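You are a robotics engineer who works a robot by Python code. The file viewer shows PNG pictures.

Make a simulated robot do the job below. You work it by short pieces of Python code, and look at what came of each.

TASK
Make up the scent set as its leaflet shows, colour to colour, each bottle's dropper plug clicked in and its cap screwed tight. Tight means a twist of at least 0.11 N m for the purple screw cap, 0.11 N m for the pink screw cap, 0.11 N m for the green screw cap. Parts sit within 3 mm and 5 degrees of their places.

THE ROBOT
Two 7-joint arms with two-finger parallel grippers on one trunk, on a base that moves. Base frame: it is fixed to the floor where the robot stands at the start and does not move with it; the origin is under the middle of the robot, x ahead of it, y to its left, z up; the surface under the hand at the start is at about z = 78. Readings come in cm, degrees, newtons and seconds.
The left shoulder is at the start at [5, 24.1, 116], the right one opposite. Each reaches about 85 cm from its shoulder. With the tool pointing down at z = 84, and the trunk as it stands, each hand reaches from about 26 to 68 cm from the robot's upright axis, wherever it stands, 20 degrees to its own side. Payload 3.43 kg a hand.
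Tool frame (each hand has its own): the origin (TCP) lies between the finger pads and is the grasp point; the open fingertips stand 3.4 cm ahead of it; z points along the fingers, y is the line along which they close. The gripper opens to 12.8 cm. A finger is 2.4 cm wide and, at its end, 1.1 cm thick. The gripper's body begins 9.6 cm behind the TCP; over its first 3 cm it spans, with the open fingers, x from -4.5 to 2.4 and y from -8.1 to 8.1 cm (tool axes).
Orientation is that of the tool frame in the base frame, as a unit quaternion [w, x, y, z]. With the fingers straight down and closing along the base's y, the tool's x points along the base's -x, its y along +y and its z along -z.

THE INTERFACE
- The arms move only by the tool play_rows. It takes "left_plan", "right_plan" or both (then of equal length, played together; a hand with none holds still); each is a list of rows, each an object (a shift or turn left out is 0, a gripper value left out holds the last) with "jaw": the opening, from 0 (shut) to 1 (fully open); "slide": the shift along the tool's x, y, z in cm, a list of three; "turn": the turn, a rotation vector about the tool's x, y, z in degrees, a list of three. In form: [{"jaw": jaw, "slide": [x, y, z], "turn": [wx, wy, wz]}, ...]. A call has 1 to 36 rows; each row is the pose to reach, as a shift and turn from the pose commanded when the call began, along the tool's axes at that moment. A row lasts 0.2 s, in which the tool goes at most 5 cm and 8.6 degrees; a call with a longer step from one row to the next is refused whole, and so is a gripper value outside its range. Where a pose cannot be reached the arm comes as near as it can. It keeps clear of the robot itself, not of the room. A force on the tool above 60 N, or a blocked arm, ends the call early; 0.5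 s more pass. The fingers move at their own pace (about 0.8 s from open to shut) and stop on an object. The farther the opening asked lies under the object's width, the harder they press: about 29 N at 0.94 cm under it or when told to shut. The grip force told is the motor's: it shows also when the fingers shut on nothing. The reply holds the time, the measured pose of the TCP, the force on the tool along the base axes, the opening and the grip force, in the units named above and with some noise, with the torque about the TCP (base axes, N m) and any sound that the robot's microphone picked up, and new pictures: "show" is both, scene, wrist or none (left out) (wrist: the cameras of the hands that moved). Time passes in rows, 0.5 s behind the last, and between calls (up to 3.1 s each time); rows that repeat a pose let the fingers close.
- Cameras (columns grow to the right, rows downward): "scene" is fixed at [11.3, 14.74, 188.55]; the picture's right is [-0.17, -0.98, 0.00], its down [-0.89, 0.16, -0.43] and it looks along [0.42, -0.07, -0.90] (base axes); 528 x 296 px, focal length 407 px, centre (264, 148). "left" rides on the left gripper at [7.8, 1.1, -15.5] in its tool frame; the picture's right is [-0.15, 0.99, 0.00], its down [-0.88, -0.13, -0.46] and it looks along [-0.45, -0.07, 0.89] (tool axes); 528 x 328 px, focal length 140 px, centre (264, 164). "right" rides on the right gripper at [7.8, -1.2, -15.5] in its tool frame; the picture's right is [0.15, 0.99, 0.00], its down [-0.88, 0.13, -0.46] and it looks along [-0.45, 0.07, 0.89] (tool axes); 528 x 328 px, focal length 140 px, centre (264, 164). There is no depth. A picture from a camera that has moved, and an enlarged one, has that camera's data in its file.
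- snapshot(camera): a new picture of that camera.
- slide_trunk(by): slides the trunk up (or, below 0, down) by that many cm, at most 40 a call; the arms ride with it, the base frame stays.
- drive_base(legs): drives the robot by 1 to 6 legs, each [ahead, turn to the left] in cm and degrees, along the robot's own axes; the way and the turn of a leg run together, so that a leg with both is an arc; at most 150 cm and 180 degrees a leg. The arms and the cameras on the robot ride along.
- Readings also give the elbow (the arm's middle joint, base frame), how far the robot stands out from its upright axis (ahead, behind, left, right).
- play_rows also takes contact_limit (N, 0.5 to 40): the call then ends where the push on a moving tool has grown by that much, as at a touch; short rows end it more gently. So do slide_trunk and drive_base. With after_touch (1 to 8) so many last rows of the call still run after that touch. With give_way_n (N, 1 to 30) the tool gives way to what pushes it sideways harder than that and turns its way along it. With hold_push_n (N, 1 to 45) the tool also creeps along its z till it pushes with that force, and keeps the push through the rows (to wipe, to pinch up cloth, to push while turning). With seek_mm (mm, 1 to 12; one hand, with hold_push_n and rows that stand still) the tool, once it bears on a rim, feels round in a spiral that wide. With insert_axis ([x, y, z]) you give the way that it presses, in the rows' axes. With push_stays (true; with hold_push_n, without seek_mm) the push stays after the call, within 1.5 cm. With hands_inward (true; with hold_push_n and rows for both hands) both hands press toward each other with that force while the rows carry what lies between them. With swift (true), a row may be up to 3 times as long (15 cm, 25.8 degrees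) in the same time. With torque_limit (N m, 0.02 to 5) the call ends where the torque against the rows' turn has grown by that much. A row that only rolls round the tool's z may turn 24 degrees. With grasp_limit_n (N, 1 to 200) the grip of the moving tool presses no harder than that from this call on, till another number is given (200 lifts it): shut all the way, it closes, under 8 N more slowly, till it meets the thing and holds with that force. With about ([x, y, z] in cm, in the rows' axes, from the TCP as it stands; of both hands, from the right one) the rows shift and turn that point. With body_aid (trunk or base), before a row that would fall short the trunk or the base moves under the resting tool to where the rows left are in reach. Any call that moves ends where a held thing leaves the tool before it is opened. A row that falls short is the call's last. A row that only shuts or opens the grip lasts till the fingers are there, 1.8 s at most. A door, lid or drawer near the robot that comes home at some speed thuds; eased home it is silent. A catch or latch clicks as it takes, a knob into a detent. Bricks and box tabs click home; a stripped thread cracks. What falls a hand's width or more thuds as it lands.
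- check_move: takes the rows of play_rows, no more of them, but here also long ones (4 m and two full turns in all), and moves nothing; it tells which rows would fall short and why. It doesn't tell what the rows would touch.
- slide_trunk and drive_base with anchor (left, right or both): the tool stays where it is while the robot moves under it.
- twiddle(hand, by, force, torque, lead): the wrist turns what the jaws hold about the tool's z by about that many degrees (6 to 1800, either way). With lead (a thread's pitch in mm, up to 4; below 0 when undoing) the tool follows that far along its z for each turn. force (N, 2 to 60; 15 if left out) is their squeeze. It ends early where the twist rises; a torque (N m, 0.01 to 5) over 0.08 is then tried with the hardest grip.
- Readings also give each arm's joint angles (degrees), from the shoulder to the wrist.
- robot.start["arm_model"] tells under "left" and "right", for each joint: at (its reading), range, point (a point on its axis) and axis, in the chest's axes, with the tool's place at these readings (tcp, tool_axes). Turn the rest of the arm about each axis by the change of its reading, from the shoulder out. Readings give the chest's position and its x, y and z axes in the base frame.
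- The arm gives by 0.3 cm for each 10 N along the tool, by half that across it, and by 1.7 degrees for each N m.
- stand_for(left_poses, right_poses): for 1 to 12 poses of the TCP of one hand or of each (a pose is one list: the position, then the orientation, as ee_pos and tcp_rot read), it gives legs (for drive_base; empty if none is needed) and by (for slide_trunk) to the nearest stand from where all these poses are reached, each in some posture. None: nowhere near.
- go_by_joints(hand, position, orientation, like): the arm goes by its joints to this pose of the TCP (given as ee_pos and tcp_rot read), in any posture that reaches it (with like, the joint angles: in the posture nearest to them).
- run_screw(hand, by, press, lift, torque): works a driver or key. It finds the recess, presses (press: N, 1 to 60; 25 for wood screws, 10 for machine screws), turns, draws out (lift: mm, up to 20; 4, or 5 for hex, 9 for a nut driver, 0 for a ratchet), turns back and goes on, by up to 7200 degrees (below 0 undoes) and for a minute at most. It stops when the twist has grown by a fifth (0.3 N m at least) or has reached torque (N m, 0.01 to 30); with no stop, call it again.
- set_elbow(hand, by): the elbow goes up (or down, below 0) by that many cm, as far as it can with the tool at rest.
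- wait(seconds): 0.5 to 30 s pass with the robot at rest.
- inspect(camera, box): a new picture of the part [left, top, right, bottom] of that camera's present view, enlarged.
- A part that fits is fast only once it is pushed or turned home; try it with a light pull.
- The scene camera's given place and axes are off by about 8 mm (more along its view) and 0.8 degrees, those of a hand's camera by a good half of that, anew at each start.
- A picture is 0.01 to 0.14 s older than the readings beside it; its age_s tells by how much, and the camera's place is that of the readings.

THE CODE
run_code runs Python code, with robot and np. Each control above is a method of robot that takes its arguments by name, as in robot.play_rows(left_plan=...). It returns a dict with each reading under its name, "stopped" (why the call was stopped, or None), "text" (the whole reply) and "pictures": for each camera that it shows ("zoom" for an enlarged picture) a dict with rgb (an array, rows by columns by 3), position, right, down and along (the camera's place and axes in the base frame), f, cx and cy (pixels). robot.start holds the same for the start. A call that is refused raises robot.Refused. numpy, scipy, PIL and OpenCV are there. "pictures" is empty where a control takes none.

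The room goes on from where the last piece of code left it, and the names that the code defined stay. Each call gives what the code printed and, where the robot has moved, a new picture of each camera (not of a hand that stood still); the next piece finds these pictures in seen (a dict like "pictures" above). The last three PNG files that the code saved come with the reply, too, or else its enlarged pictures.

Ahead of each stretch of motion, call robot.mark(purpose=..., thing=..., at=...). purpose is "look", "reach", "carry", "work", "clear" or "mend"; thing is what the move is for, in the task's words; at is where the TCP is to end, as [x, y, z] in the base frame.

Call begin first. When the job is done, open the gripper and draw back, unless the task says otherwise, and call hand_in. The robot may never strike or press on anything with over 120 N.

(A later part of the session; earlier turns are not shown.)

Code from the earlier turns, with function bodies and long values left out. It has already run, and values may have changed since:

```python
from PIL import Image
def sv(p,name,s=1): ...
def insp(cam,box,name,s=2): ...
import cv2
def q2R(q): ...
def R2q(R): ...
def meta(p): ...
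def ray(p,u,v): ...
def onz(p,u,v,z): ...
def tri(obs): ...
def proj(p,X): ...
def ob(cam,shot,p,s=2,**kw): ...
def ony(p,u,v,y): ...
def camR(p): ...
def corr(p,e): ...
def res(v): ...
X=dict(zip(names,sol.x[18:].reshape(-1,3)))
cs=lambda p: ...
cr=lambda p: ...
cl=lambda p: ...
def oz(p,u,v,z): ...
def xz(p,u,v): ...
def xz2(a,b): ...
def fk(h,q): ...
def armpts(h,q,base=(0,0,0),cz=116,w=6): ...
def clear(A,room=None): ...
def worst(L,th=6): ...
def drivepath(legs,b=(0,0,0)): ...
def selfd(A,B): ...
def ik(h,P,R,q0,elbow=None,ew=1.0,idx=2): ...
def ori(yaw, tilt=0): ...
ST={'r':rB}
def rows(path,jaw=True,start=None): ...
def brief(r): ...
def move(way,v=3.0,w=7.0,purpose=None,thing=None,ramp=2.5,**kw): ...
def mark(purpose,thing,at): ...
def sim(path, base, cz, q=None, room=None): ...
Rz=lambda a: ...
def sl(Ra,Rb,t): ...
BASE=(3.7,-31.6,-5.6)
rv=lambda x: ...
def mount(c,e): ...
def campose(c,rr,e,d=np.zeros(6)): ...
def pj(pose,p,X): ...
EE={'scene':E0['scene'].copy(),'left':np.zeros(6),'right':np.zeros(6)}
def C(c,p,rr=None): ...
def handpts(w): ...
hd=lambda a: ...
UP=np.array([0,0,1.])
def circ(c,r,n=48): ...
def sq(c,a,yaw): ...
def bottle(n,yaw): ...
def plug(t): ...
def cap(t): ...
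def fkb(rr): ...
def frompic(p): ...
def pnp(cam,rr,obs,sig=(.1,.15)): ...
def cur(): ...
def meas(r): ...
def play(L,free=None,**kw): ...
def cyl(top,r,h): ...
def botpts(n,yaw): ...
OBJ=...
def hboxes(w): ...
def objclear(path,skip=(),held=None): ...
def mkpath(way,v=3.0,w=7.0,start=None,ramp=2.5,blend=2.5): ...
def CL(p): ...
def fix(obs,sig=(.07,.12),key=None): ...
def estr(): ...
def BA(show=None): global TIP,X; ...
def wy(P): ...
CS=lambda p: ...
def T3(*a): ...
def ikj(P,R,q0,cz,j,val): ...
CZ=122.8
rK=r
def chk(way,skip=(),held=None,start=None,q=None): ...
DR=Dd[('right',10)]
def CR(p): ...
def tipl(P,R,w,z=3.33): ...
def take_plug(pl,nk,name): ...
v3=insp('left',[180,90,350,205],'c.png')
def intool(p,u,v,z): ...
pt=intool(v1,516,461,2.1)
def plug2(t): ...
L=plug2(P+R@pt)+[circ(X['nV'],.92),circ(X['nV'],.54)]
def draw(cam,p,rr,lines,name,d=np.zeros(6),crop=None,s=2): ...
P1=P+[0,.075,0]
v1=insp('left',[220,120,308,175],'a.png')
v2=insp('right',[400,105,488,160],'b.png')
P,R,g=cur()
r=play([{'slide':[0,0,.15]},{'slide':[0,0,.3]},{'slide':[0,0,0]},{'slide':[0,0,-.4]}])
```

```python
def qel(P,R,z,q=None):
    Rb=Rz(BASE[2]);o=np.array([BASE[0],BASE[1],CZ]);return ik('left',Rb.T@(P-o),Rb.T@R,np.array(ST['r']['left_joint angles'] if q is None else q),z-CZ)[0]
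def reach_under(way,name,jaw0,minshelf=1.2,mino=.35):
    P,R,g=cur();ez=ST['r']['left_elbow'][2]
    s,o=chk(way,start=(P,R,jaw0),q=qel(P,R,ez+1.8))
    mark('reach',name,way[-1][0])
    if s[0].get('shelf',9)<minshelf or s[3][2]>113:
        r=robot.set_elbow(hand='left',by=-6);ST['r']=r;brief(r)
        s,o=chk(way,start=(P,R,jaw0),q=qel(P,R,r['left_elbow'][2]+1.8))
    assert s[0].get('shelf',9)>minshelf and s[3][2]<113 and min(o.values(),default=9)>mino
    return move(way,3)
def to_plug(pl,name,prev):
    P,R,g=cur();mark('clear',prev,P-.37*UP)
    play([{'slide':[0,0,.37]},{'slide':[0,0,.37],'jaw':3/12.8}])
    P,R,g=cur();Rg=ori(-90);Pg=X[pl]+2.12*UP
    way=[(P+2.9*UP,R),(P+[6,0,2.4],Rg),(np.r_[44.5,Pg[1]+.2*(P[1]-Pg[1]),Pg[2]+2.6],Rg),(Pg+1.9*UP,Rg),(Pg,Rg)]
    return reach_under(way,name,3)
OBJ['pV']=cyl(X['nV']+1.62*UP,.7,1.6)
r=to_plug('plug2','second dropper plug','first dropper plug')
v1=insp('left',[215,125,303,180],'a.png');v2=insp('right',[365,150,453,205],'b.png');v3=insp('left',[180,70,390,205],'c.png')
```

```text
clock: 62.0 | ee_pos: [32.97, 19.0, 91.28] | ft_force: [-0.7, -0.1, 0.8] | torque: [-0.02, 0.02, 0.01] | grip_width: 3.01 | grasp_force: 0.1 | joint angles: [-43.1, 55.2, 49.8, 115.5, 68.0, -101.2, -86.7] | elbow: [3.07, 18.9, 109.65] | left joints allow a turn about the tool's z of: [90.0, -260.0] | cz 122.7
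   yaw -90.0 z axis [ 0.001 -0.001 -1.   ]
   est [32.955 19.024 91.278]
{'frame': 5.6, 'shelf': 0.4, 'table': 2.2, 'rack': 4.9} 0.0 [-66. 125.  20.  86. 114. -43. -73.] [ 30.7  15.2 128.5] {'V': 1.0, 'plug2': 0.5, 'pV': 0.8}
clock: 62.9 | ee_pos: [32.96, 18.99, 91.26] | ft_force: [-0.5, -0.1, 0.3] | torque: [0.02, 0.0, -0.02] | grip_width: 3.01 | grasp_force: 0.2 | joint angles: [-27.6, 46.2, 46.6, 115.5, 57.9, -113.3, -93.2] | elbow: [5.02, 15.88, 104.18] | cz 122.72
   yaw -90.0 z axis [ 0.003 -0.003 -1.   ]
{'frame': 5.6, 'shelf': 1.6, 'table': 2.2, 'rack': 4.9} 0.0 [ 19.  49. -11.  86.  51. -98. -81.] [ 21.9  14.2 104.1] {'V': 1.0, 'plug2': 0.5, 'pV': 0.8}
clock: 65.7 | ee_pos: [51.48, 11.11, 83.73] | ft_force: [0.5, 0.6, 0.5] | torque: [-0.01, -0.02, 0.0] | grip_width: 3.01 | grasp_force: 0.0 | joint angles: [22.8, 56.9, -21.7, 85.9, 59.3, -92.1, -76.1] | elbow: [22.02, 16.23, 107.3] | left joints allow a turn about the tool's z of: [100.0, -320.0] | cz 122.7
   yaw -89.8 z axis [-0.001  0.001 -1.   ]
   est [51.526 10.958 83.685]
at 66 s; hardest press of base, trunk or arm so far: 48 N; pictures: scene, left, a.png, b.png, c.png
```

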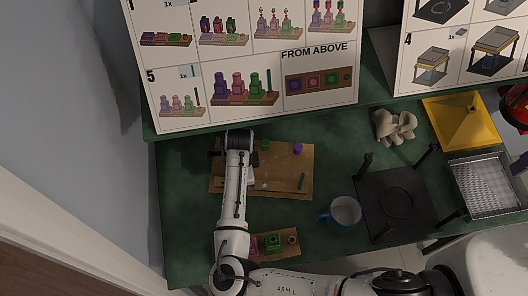

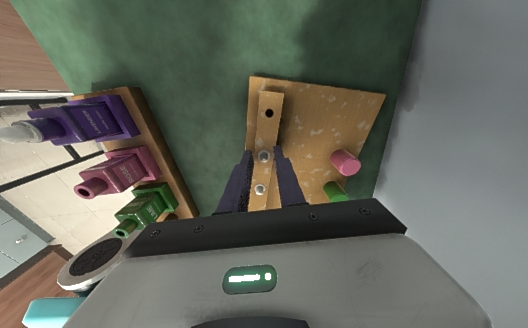

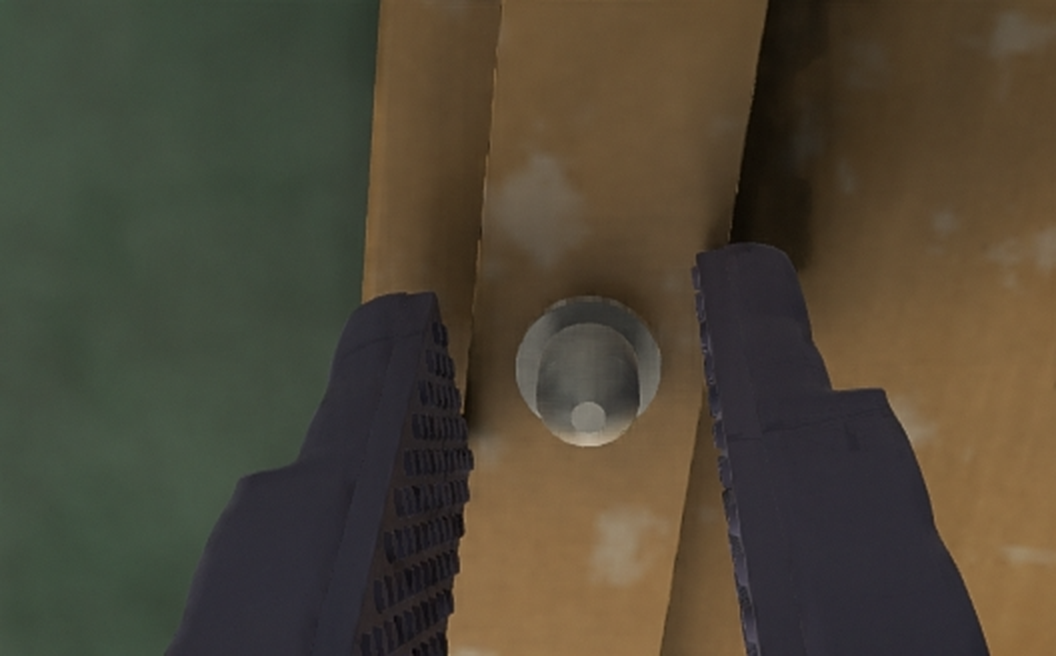

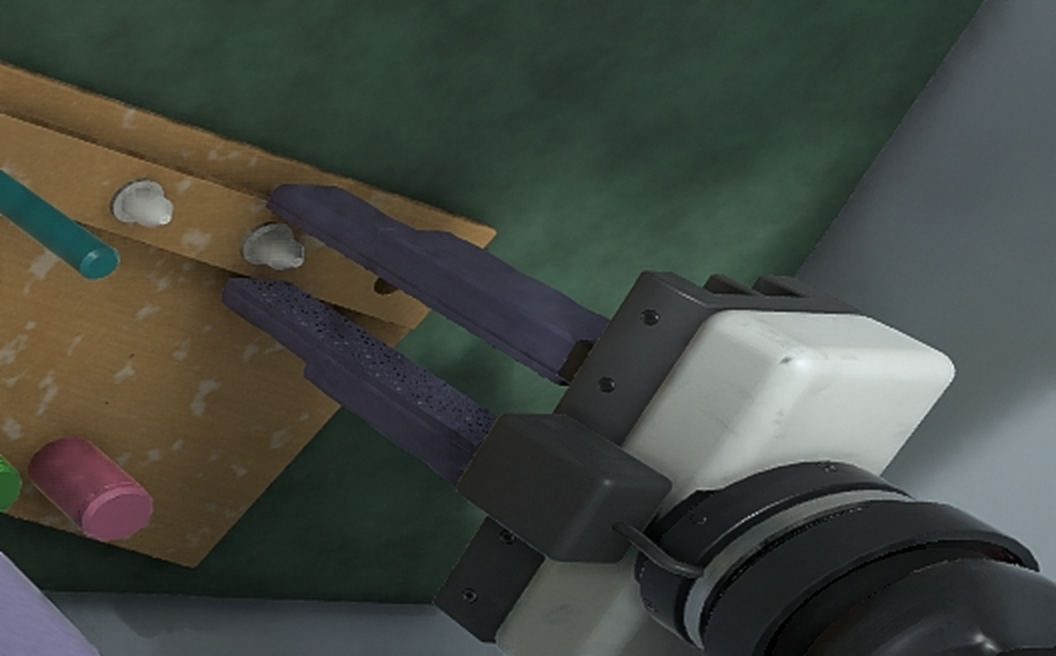

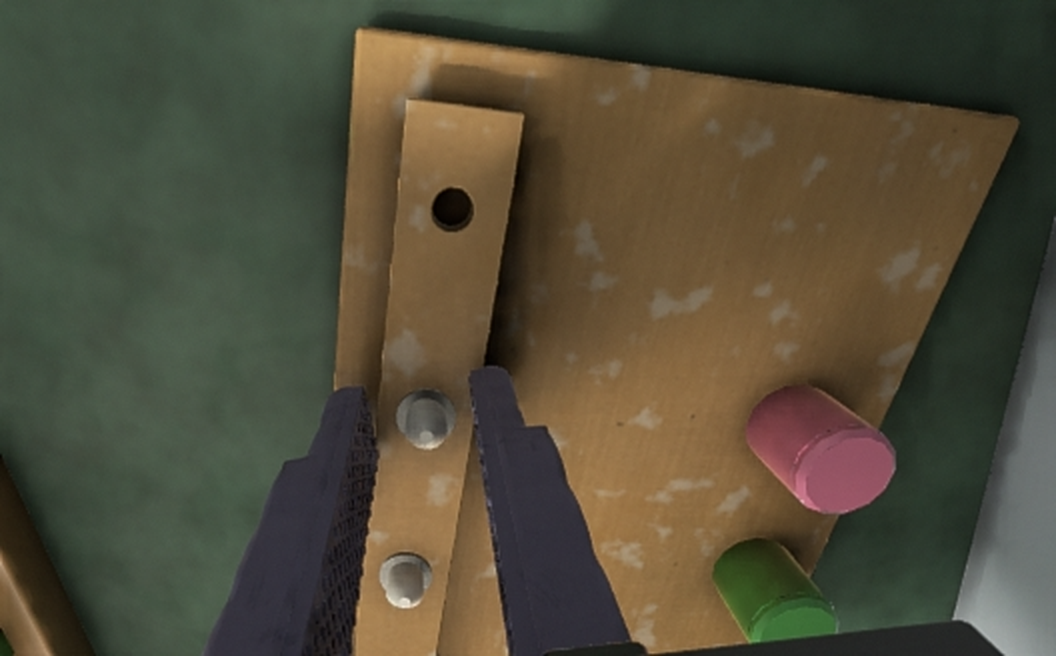

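```python
fix([(v1,'plug2',(588,417)),(v3,'sNL',(406,99)),(v3,'sFL',(524,114)),(v3,'plug3',(404,601)),(v3,'capP',(849,474))],key=13)
P,R,g=cur();print(P,R.T@(X['plug2']-P))
r=take_plug('plug2','nP','second dropper plug')
v1=insp('left',[220,120,308,175],'a.png');v2=insp('right',[390,105,478,160],'b.png');v3=insp('left',[200,85,370,200],'c.png')
```

```text
pnp [-0.017  0.041 -0.053 -0.004  0.075  0.021] [-0.1  0.   0.9 -0.6 -0.3  0.2  0.3  1.7 -0.9 -1.3 -0.2  0.6 -0.8 -0.   0.6  0.2]
[51.51  10.999 83.632] [-0.187  0.07   2.115]
{'shelf': 1.7, 'table': 2.7, 'rack': 5.5} 0.0 [ -37.   55.   44.  127.   68. -107.  -74.] [  4.6  18.7 108.5] {'P': 1.9}
clock: 66.6 | ee_pos: [51.66, 10.83, 83.74] | ft_force: [0.5, 0.5, -1.0] | torque: [0.06, -0.03, -0.02] | grip_width: 1.11 | grasp_force: 28.9 | joint angles: [23.1, 56.6, -22.0, 85.7, 59.1, -92.2, -76.0] | elbow: [22.13, 16.24, 107.01] | left joints allow a turn about the tool's z of: [100.0, -320.0] | cz 122.7
   yaw -89.8 z axis [ 0.001  0.001 -1.   ]
   est [51.58  10.812 83.617]
[[ 0.     0.     0.3  ]
 [ 0.     0.     0.9  ]
 [ 0.     0.     1.438]
 [-1.189  0.104  1.895]
 [-3.823  0.333  2.022]
 [-6.256  0.594  2.628]]
clock: 69.7 | ee_pos: [32.88, 12.58, 92.71] | ft_force: [0.7, 0.3, 0.9] | torque: [0.02, 0.01, 0.01] | grip_width: 1.11 | grasp_force: 29.1 | joint angles: [-41.5, 56.5, 45.9, 127.3, 69.3, -103.6, -73.6] | elbow: [3.77, 18.96, 109.61] | left joints allow a turn about the tool's z of: [100.0, -250.0] | cz 122.68
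   yaw -90.5 z axis [ 0.01   0.007 -1.   ]
   est [32.909 12.612 92.796]
at 70 s; hardest press of base, trunk or arm so far: 48 N; pictures: scene, left, a.png, b.png, c.png
```

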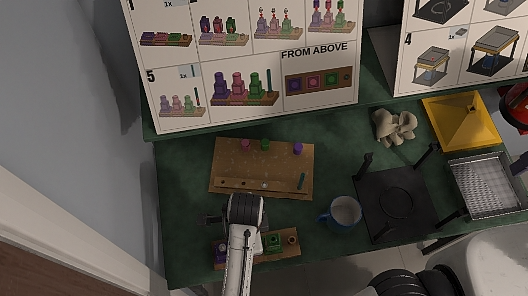

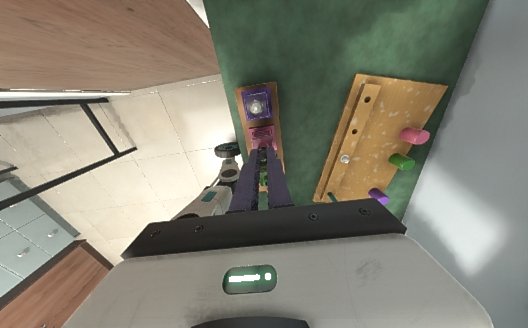

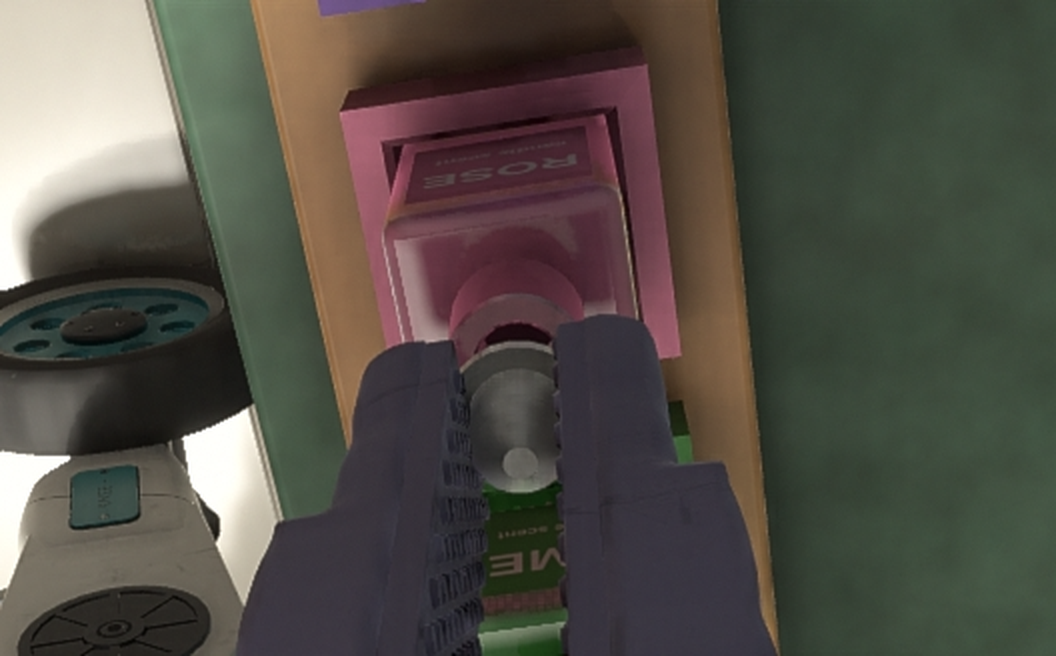

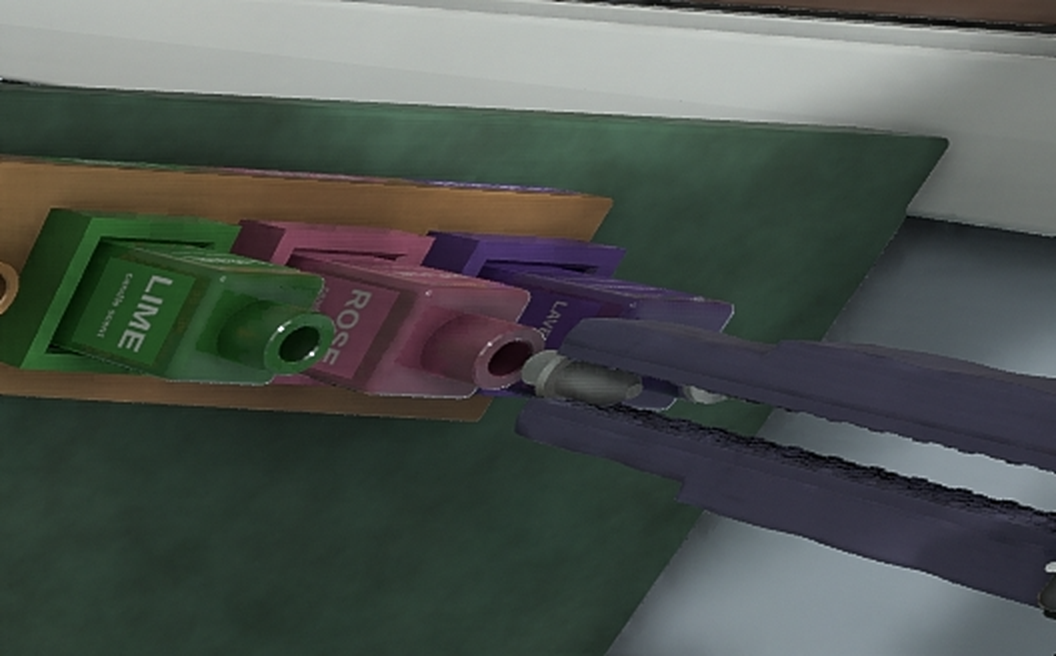

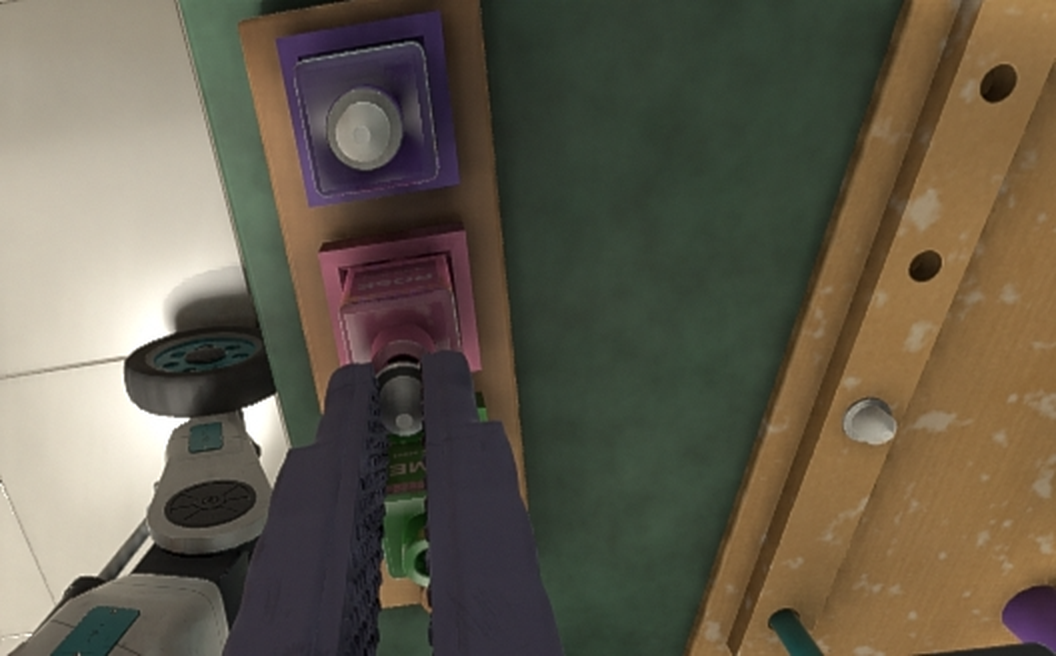

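```python
fix([(v1,'pNL',(339,112)),(v1,'pFL',(649,65)),(v1,'pFR',(681,355)),(v1,'gFL',(690,435)),(v1,'vNR',(321,15)),(v3,'vNL',(277,39)),(v3,'vFL',(441,12)),(v3,'plug3',(885,434))],sig=(.08,.3),key=14)
P,R,g=cur();print(R[:,2])
pt=intool(v1,520,463,2.1);print(pt,P+R@(pt+[0,0,2.3])-X['nP'])
L=plug2(P+R@pt)+[circ(X['nP'],.92),circ(X['nP'],.54)]
draw('left',v1,estr(),L,'a.png',crop=1,s=5);draw('right',v2,rK,L,'b.png',DR,crop=1,s=7)
print('purple plug',oz(CL(v3),361,135,89.17))
```

```text
pnp [-0.031  0.014  0.078 -0.086 -0.376 -0.006] [ 0.9 -0.  -0.9 -0.8 -0.5  0.9 -0.1 -0.5  0.6  1.9 -0.4 -0.7 -0.1 -1.   0.6  1.  -0.4  0.2  1.  -0.3 -1.3 -0. ]
[ 0.011  0.002 -1.   ]
[-0.001  0.007  2.1  ] [ 0.003 -0.003  0.909]
purple plug [32.944 19.029 89.17 ]
at 70 s; hardest press of base, trunk or arm so far: 48 N; pictures: a.png, b.png
```

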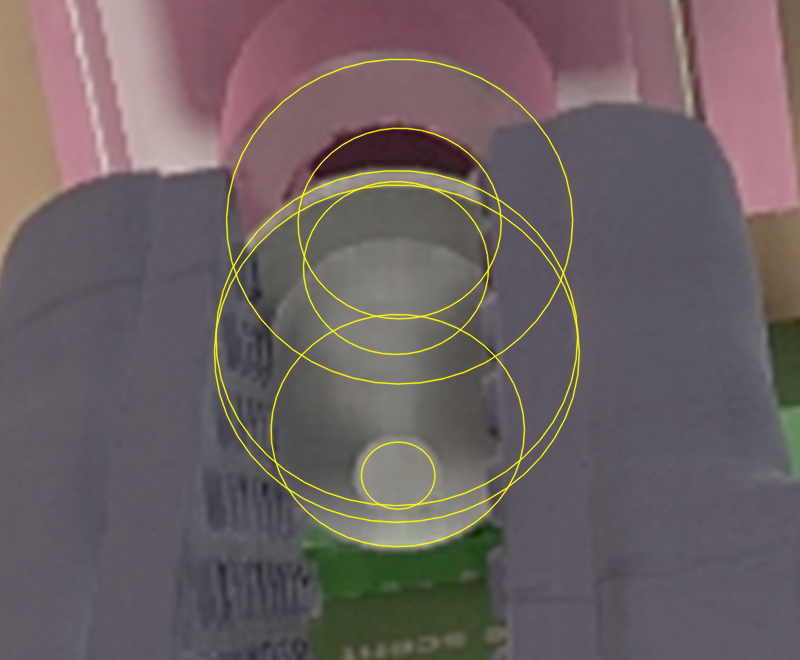

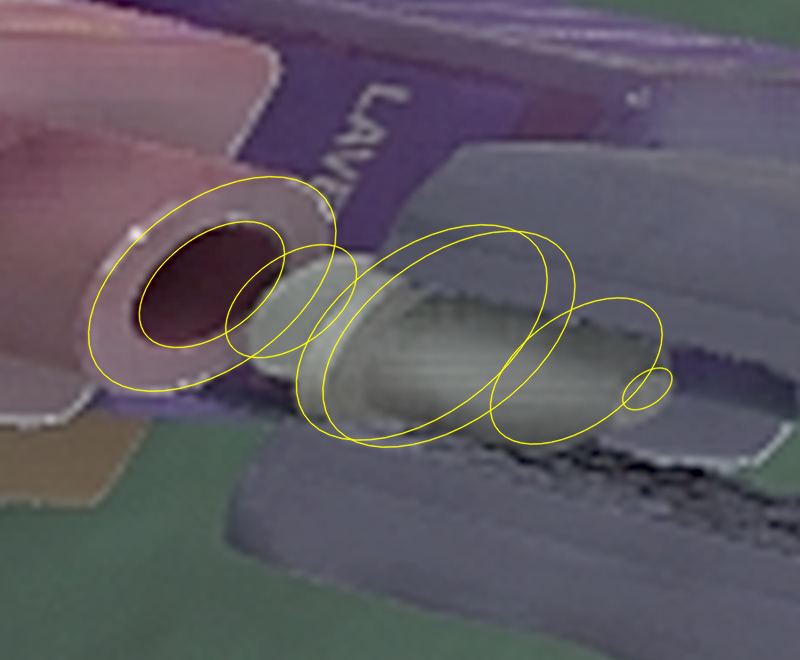

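```python
def seat_plug(name,dx=0,dy=0,depth=1.9):
    P,R,g=cur();ST['est']=(P,ori(-90));P,R,g=cur();P1=P+[dx,dy,0]
    r=move([(P1-.4*UP,R),(P1-depth*UP,R)],v=.35,ramp=1.2,purpose='carry',thing=name,contact_limit=5)
    print('drop',P-cur()[0])
    if 'snap' in r['text'] or 'click' in r['text']:
        mark('work',name,cur()[0]+.4*UP)
        play([{'slide':[0,0,.15]},{'slide':[0,0,.3]},{'slide':[0,0,0]},{'slide':[0,0,-.4]}])
seat_plug('second dropper plug')
v4=insp('left',[220,120,308,175],'a.png');v5=insp('right',[390,105,478,160],'b.png');t1=insp('scene',[205,130,325,206],'c.png')
```

```text
clock: 71.7 | ee_pos: [32.86, 12.57, 91.33] | ft_force: [-0.2, -0.7, 0.5] | torque: [-0.04, 0.0, 0.04] | grip_width: 1.11 | grasp_force: 29.1 | joint angles: [-41.8, 56.0, 43.3, 126.4, 67.3, -101.0, -74.0] | elbow: [3.55, 19.17, 109.91] | left joints allow a turn about the tool's z of: [100.0, -250.0] | heard: snap | stopped in row 7 (left hand): the force on the tool changed by as much as was asked; the commanded pose now lies on the row's line, as far along as the tool got | cz 122.67
   yaw -90.3 z axis [ 0.007  0.004 -1.   ]
   est [32.961 12.6   91.328]
drop [-0.083  0.027  1.546]
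clock: 72.7 | ee_pos: [32.98, 12.6, 91.75] | ft_force: [-0.7, 0.2, -1.0] | torque: [-0.01, 0.01, -0.01] | grip_width: 1.11 | grasp_force: 29.1 | joint angles: [-41.7, 56.1, 43.9, 126.7, 67.8, -101.6, -73.9] | elbow: [4.18, 19.23, 109.74] | left joints allow a turn about the tool's z of: [100.0, -250.0] | cz 122.67
   yaw -90.3 z axis [ 0.01   0.004 -1.   ]
   est [32.96  12.599 91.729]
at 73 s; hardest press of base, trunk or arm so far: 48 N; pictures: scene, left, a.png, b.png, c.png
```

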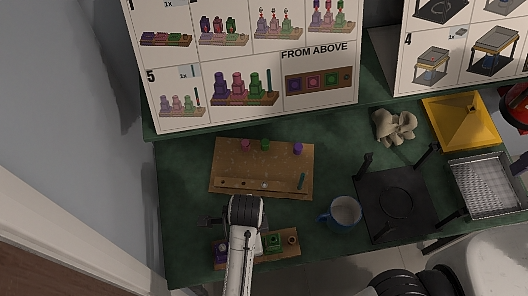

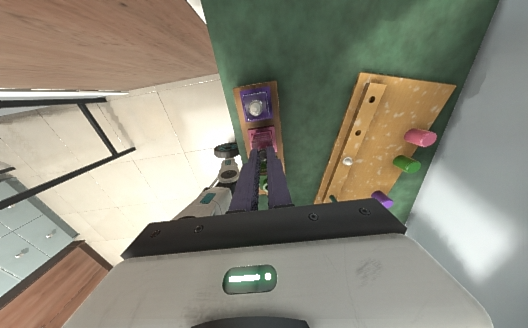

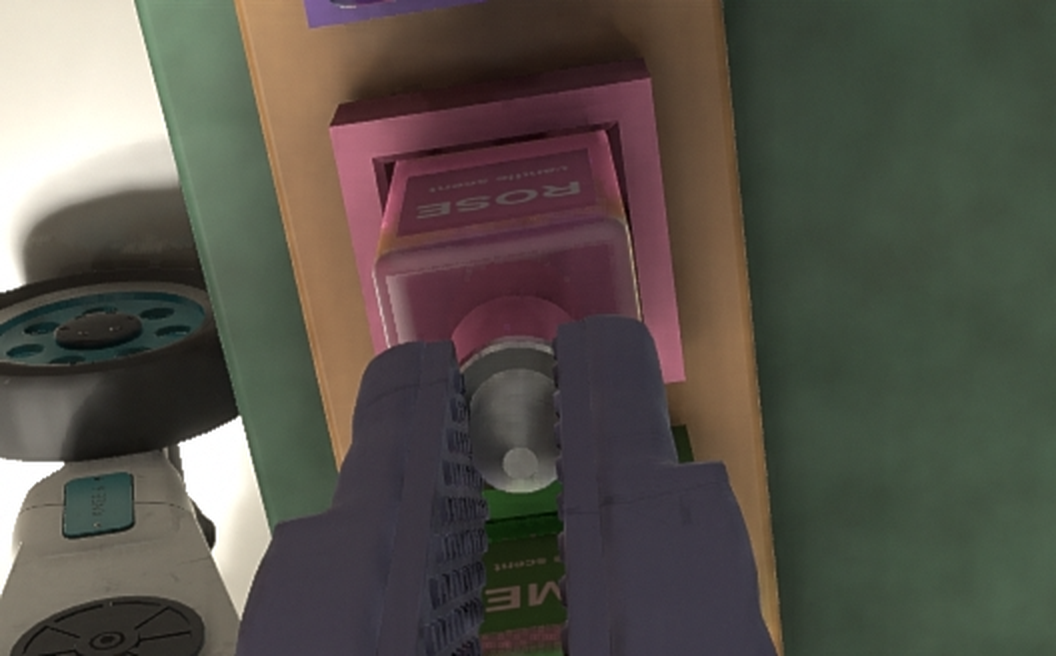

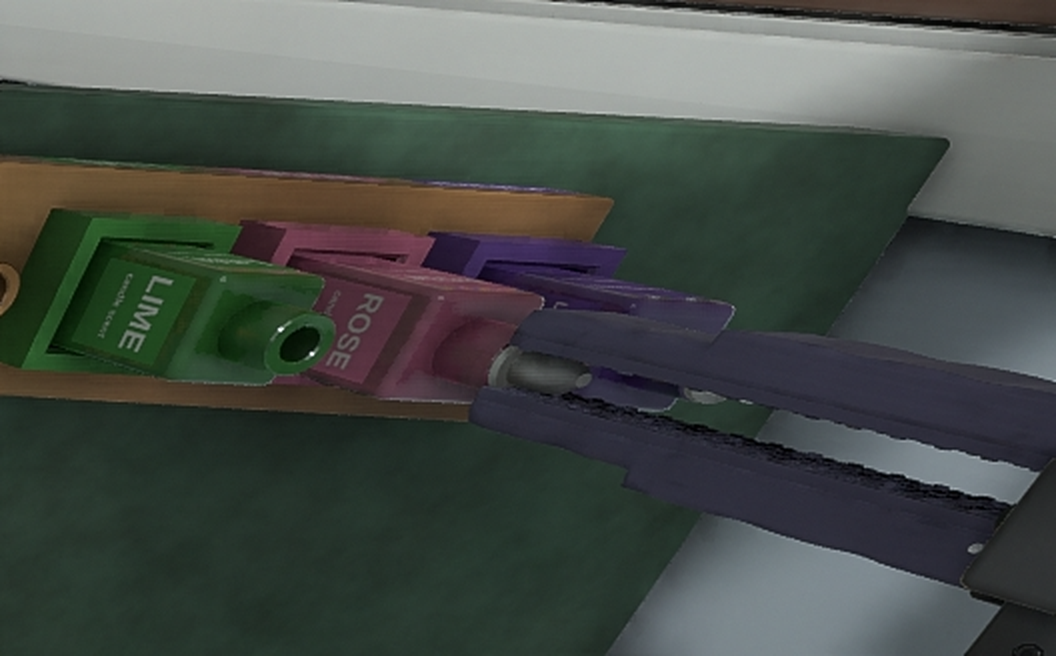

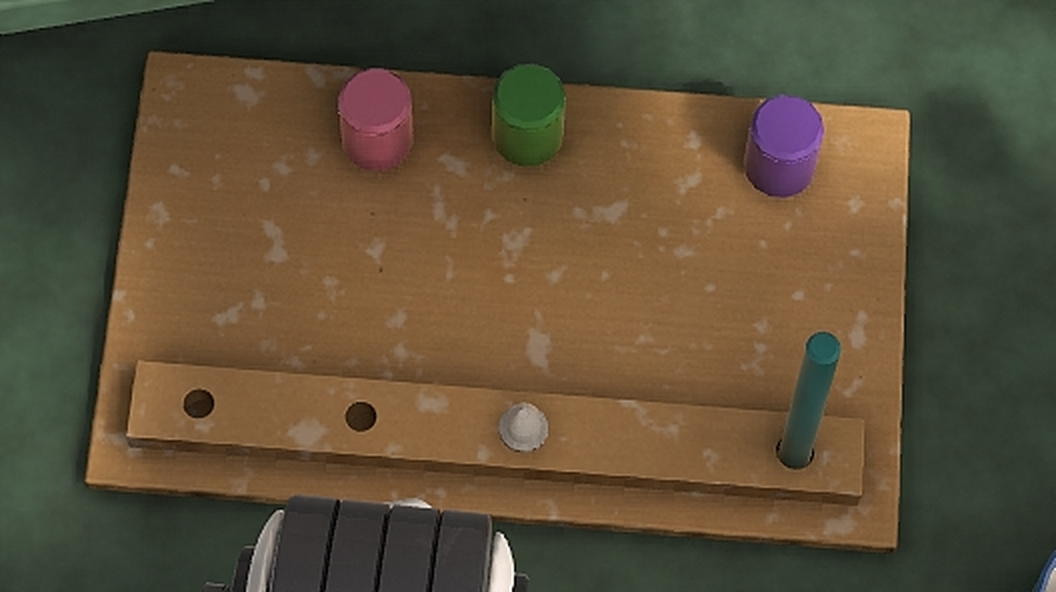

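```python
OBJ['pP']=cyl(X['nP']+1.62*UP,.7,1.6)
ST['est']=(ST['est'][0],sl(ST['est'][1],meas(ST['r'])[1],.4))
r=to_plug('plug3','third dropper plug','second dropper plug')
v1=insp('left',[215,125,303,180],'a.png');v3=insp('left',[130,0,460,205],'c.png')
```

```text
clock: 73.6 | ee_pos: [32.83, 12.52, 91.37] | ft_force: [0.1, 0.0, 0.4] | torque: [0.02, 0.02, 0.0] | grip_width: 3.01 | grasp_force: 0.1 | joint angles: [-41.8, 56.0, 43.3, 126.6, 67.4, -101.2, -73.8] | elbow: [4.25, 18.95, 109.59] | left joints allow a turn about the tool's z of: [100.0, -250.0] | cz 122.68
   yaw -90.3 z axis [ 0.007  0.004 -1.   ]
   est [32.961 12.599 91.359]
{'shelf': 1.0, 'table': 2.2, 'rack': 5.0, 'stick': 5.5} 0.0 [-66. 126.  23.  96. 104. -43. -58.] [ 31.4  14.6 128.8] {'P': 1.0, 'plug3': 0.5, 'pP': 0.8}
clock: 74.5 | ee_pos: [32.84, 12.49, 91.38] | ft_force: [-0.9, 0.1, -0.3] | torque: [0.01, 0.01, -0.02] | grip_width: 3.01 | grasp_force: 0.0 | joint angles: [-27.3, 45.4, 39.6, 126.6, 58.7, -113.9, -80.7] | elbow: [5.29, 15.38, 103.44] | cz 122.68
   yaw -90.3 z axis [ 0.01   0.001 -1.   ]
{'shelf': 1.9, 'table': 2.2, 'rack': 5.0, 'stick': 5.5} 0.0 [  17.   47.  -13.   96.   49. -101.  -71.] [ 21.4  13.2 102.7] {'P': 1.0, 'plug3': 0.5, 'pP': 0.8}
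clock: 77.4 | ee_pos: [50.1, 4.99, 83.52] | ft_force: [-0.3, 0.2, 0.1] | torque: [0.02, 0.01, -0.03] | grip_width: 3.01 | grasp_force: 0.0 | joint angles: [21.5, 54.4, -24.0, 95.3, 57.3, -94.3, -66.2] | elbow: [22.01, 15.46, 105.87] | left joints allow a turn about the tool's z of: [110.0, -260.0] | cz 122.81
   yaw -90.0 z axis [ 0.001 -0.001 -1.   ]
   est [50.046  5.018 83.581]
at 77 s; hardest press of base, trunk or arm so far: 48 N; pictures: scene, left, a.png, c.png
```

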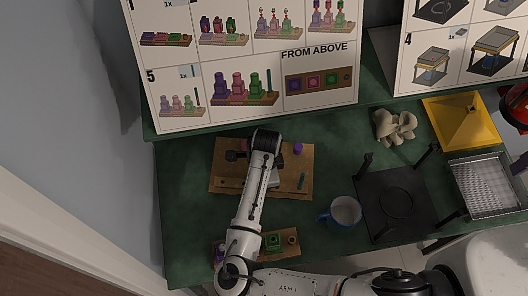

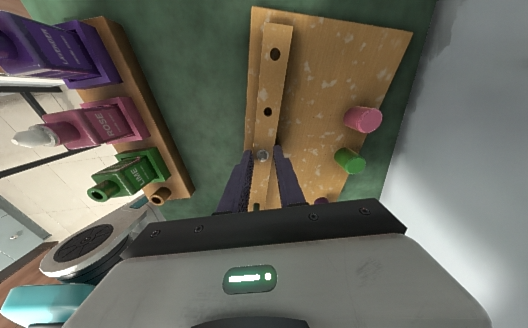

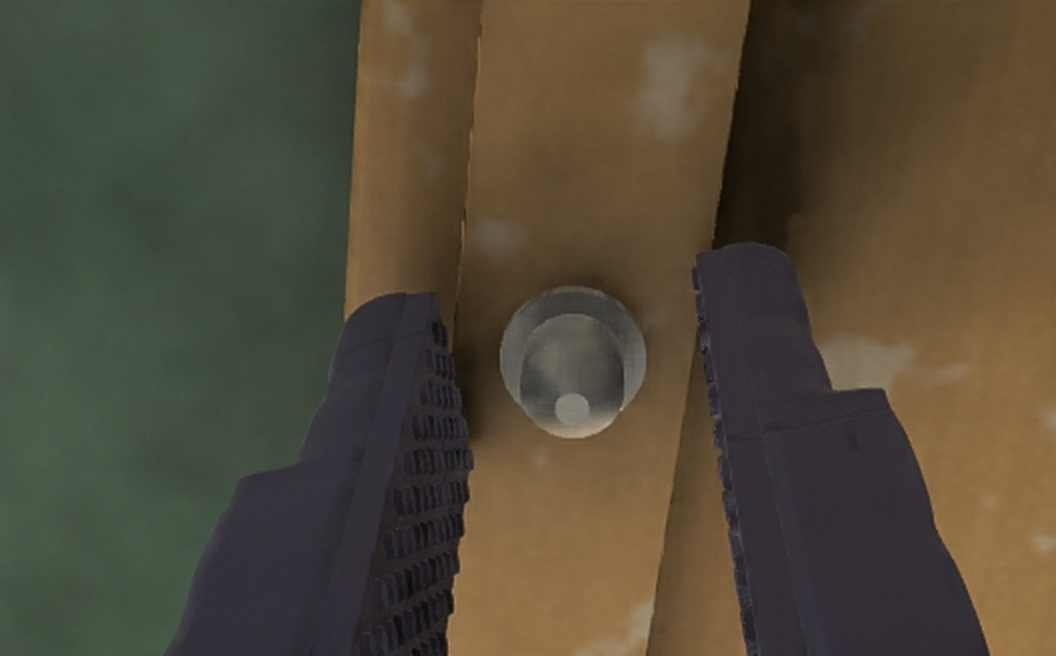

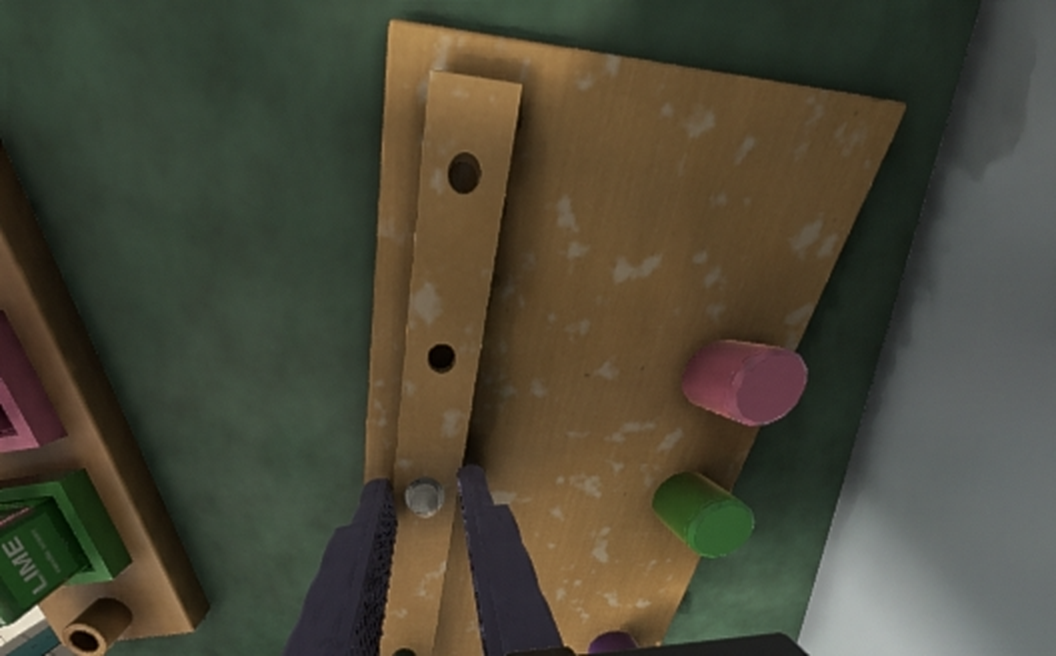

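```python
fix([(v1,'plug3',(572,409)),(v3,'sNL',(430,71)),(v3,'sFL',(522,84)),(v3,'capP',(774,386)),(v3,'capG',(725,529)),(v3,'tube',(85,640))],key=15)
P,R,g=cur();print(P,R.T@(X['plug3']-P))
r=take_plug('plug3','nG','third dropper plug')
v1=insp('left',[220,120,308,175],'a.png');v2=insp('right',[380,105,468,160],'b.png');v3=insp('left',[170,35,400,178],'c.png')
```

```text
pnp [ 0.018  0.027 -0.067  0.015  0.272 -0.075] [ 1.6 -0.7 -0.2 -0.9 -0.1  0.2 -2.8  1.2 -1.4  1.2 -0.7  1.7  0.3  0.4 -1.   0.1  2.3 -0.6]
[50.064  5.045 83.514] [ 0.005 -0.064  1.993]
{'shelf': 1.9, 'table': 2.7, 'rack': 5.5, 'stick': 5.8} 0.0 [ -33.   58.   33.  135.   69. -106.  -59.] [  6.8  19.4 109. ] {'G': 1.9}
clock: 78.0 | ee_pos: [49.88, 5.04, 83.61] | ft_force: [0.4, 0.4, 0.2] | torque: [-0.01, 0.01, 0.0] | grip_width: 1.12 | grasp_force: 29.0 | joint angles: [21.3, 54.6, -23.8, 95.6, 57.5, -94.4, -66.1] | elbow: [21.9, 15.52, 106.07] | left joints allow a turn about the tool's z of: [110.0, -260.0] | cz 122.81
   yaw -90.0 z axis [ 0.001 -0.001 -1.   ]
   est [50.     5.05  83.621]
[[ 0.     0.     0.3  ]
 [ 0.     0.     0.9  ]
 [ 0.     0.     1.402]
 [-1.042  0.08   1.904]
 [-3.465  0.268  2.127]
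 [-5.543  0.466  3.142]]
clock: 81.1 | ee_pos: [32.68, 6.37, 93.17] | ft_force: [0.5, 1.2, -0.9] | torque: [-0.01, 0.04, -0.01] | grip_width: 1.12 | grasp_force: 29.1 | joint angles: [-39.6, 62.7, 37.2, 135.4, 71.3, -100.6, -57.9] | elbow: [6.77, 20.45, 111.56] | left joints allow a turn about the tool's z of: [110.0, -230.0] | cz 122.81
   yaw -90.0 z axis [ 0.001 -0.001 -1.   ]
   est [32.744  6.309 93.025]
at 81 s; hardest press of base, trunk or arm so far: 48 N; pictures: scene, left, a.png, b.png, c.png
```

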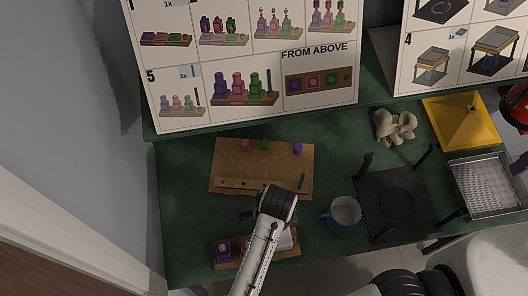

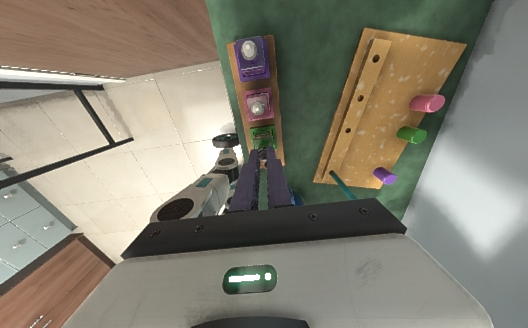

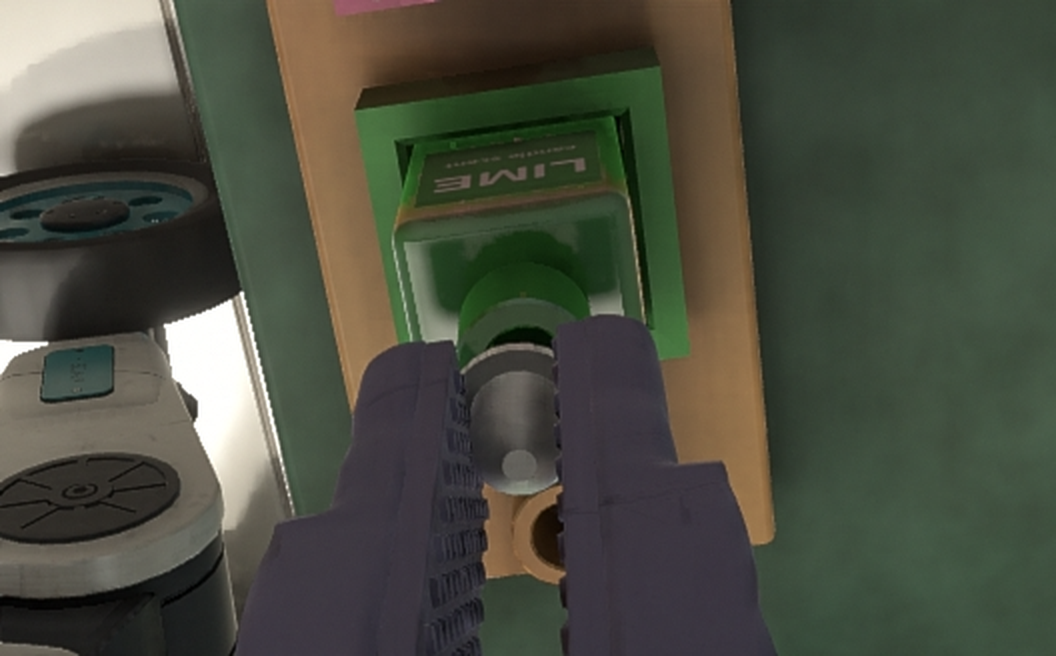

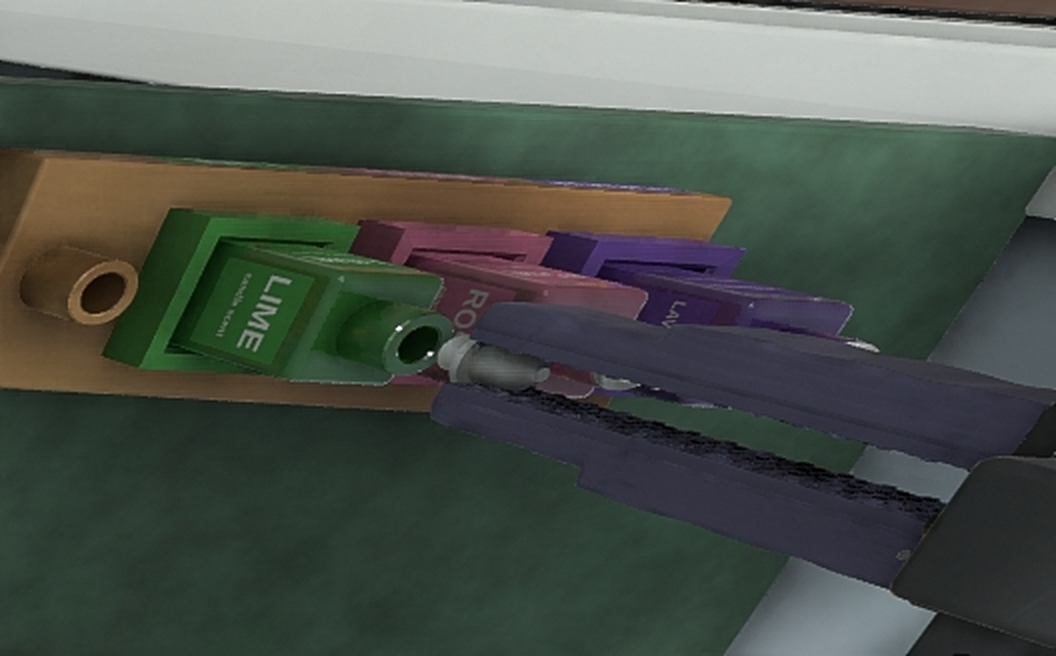

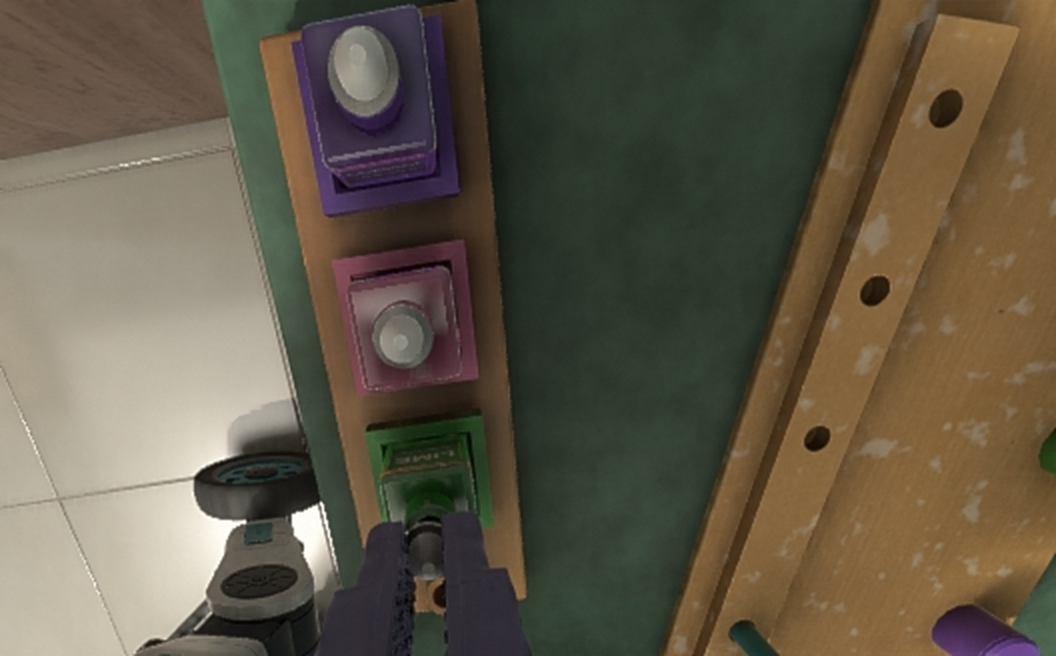

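```python
fix([(v1,'gNL',(355,110)),(v1,'gFL',(660,66)),(v1,'gFR',(690,357)),(v1,'pNR',(335,15)),(v3,'vNL',(292,42)),(v3,'vFL',(443,15)),(v3,'vFR',(459,193)),(v3,'sNL',(938,13)),(v3,'sFL',(1020,28))],sig=(.1,.25),key=16)
P,R,g=cur();print(P,R[:,2])
pt=intool(v1,519,465,2.1);off=P+R@(pt+[0,0,2.3])-X['nG'];print(pt,off)
L=plug2(P+R@pt)+[circ(X['nG'],.92),circ(X['nG'],.54)]
draw('left',v1,estr(),L,'a.png',crop=1,s=5);draw('right',v2,rK,L,'b.png',DR,crop=1,s=7)
print('purple plug',oz(CL(v3),356,56,89.17),'pink plug',oz(CL(v3),400,342,89.17))
```

```text
pnp [ 0.022  0.014 -0.019  0.078  0.063  0.082] [-1.8  0.5  0.4 -0.5  0.1 -1.3  0.8  0.7 -0.1  0.  -1.7 -0.4  0.4 -0.3  0.3  1.5  0.  -0.   0.2  0.1 -0.2  0.3  0.3  0.3]
[32.766  6.323 93.006] [-0.     0.001 -1.   ]
[-0.024 -0.008  2.1  ] [-0.049  0.053  1.04 ]
purple plug [32.96  18.994 89.17 ] pink plug [32.902 12.58  89.17 ]
at 81 s; hardest press of base, trunk or arm so far: 48 N; pictures: a.png, b.png
```

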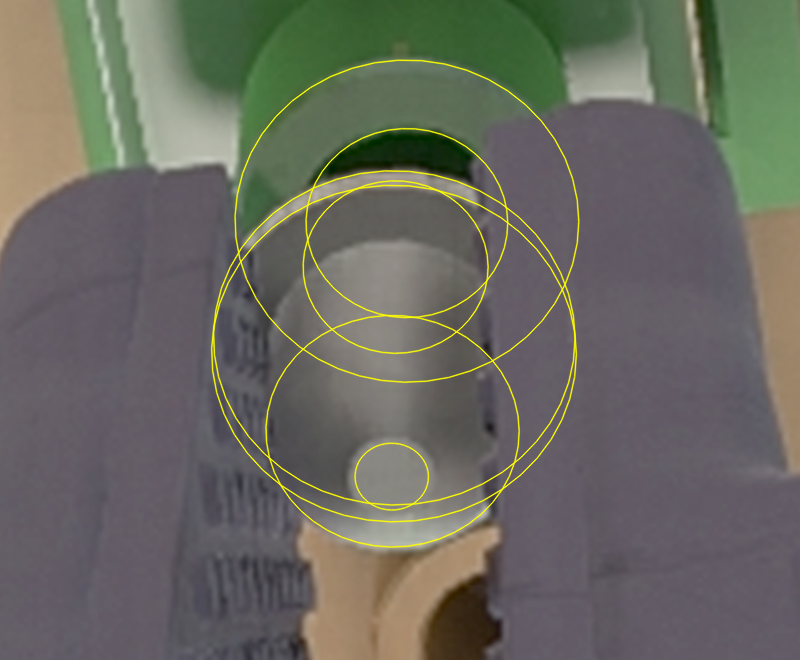

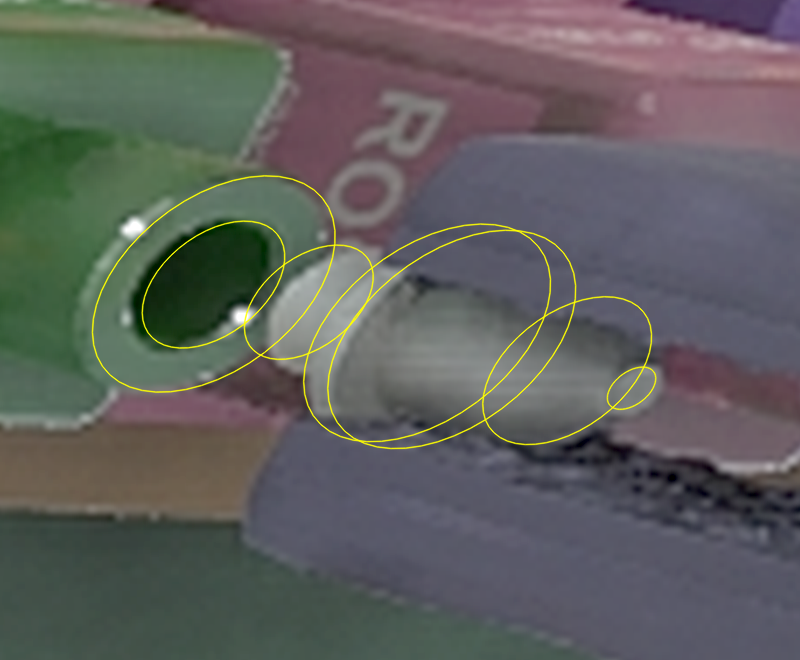

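```python
seat_plug('third dropper plug',.04,-.07,2.05)
v4=insp('left',[220,120,308,175],'a.png');v5=insp('right',[380,105,468,160],'b.png');t1=insp('scene',[240,132,328,182],'c.png')
```

```text
clock: 83.1 | ee_pos: [32.83, 6.11, 91.38] | ft_force: [-0.4, 0.2, 0.8] | torque: [0.0, 0.02, -0.02] | grip_width: 1.12 | grasp_force: 28.8 | joint angles: [-40.2, 62.4, 33.8, 134.6, 68.4, -97.7, -58.1] | elbow: [6.08, 20.59, 111.46] | left joints allow a turn about the tool's z of: [120.0, -240.0] | heard: snap | stopped in row 7 (left hand): the force on the tool changed by as much as was asked; the commanded pose now lies on the row's line, as far along as the tool got | cz 122.8
   yaw -90.0 z axis [ 0.001 -0.001 -1.   ]
   est [32.773  6.168 91.273]
drop [-0.007  0.155  1.733]
clock: 84.2 | ee_pos: [32.78, 6.21, 91.54] | ft_force: [0.3, 0.7, -0.9] | torque: [0.03, 0.0, -0.02] | grip_width: 1.12 | grasp_force: 29.3 | joint angles: [-40.0, 62.5, 34.2, 134.8, 68.8, -98.1, -57.9] | elbow: [6.3, 20.35, 111.49] | left joints allow a turn about the tool's z of: [120.0, -230.0] | cz 122.79
   yaw -90.0 z axis [ 0.001 -0.001 -1.   ]
   est [32.773  6.168 91.672]
at 84 s; hardest press of base, trunk or arm so far: 48 N; pictures: scene, left, a.png, b.png, c.png
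```

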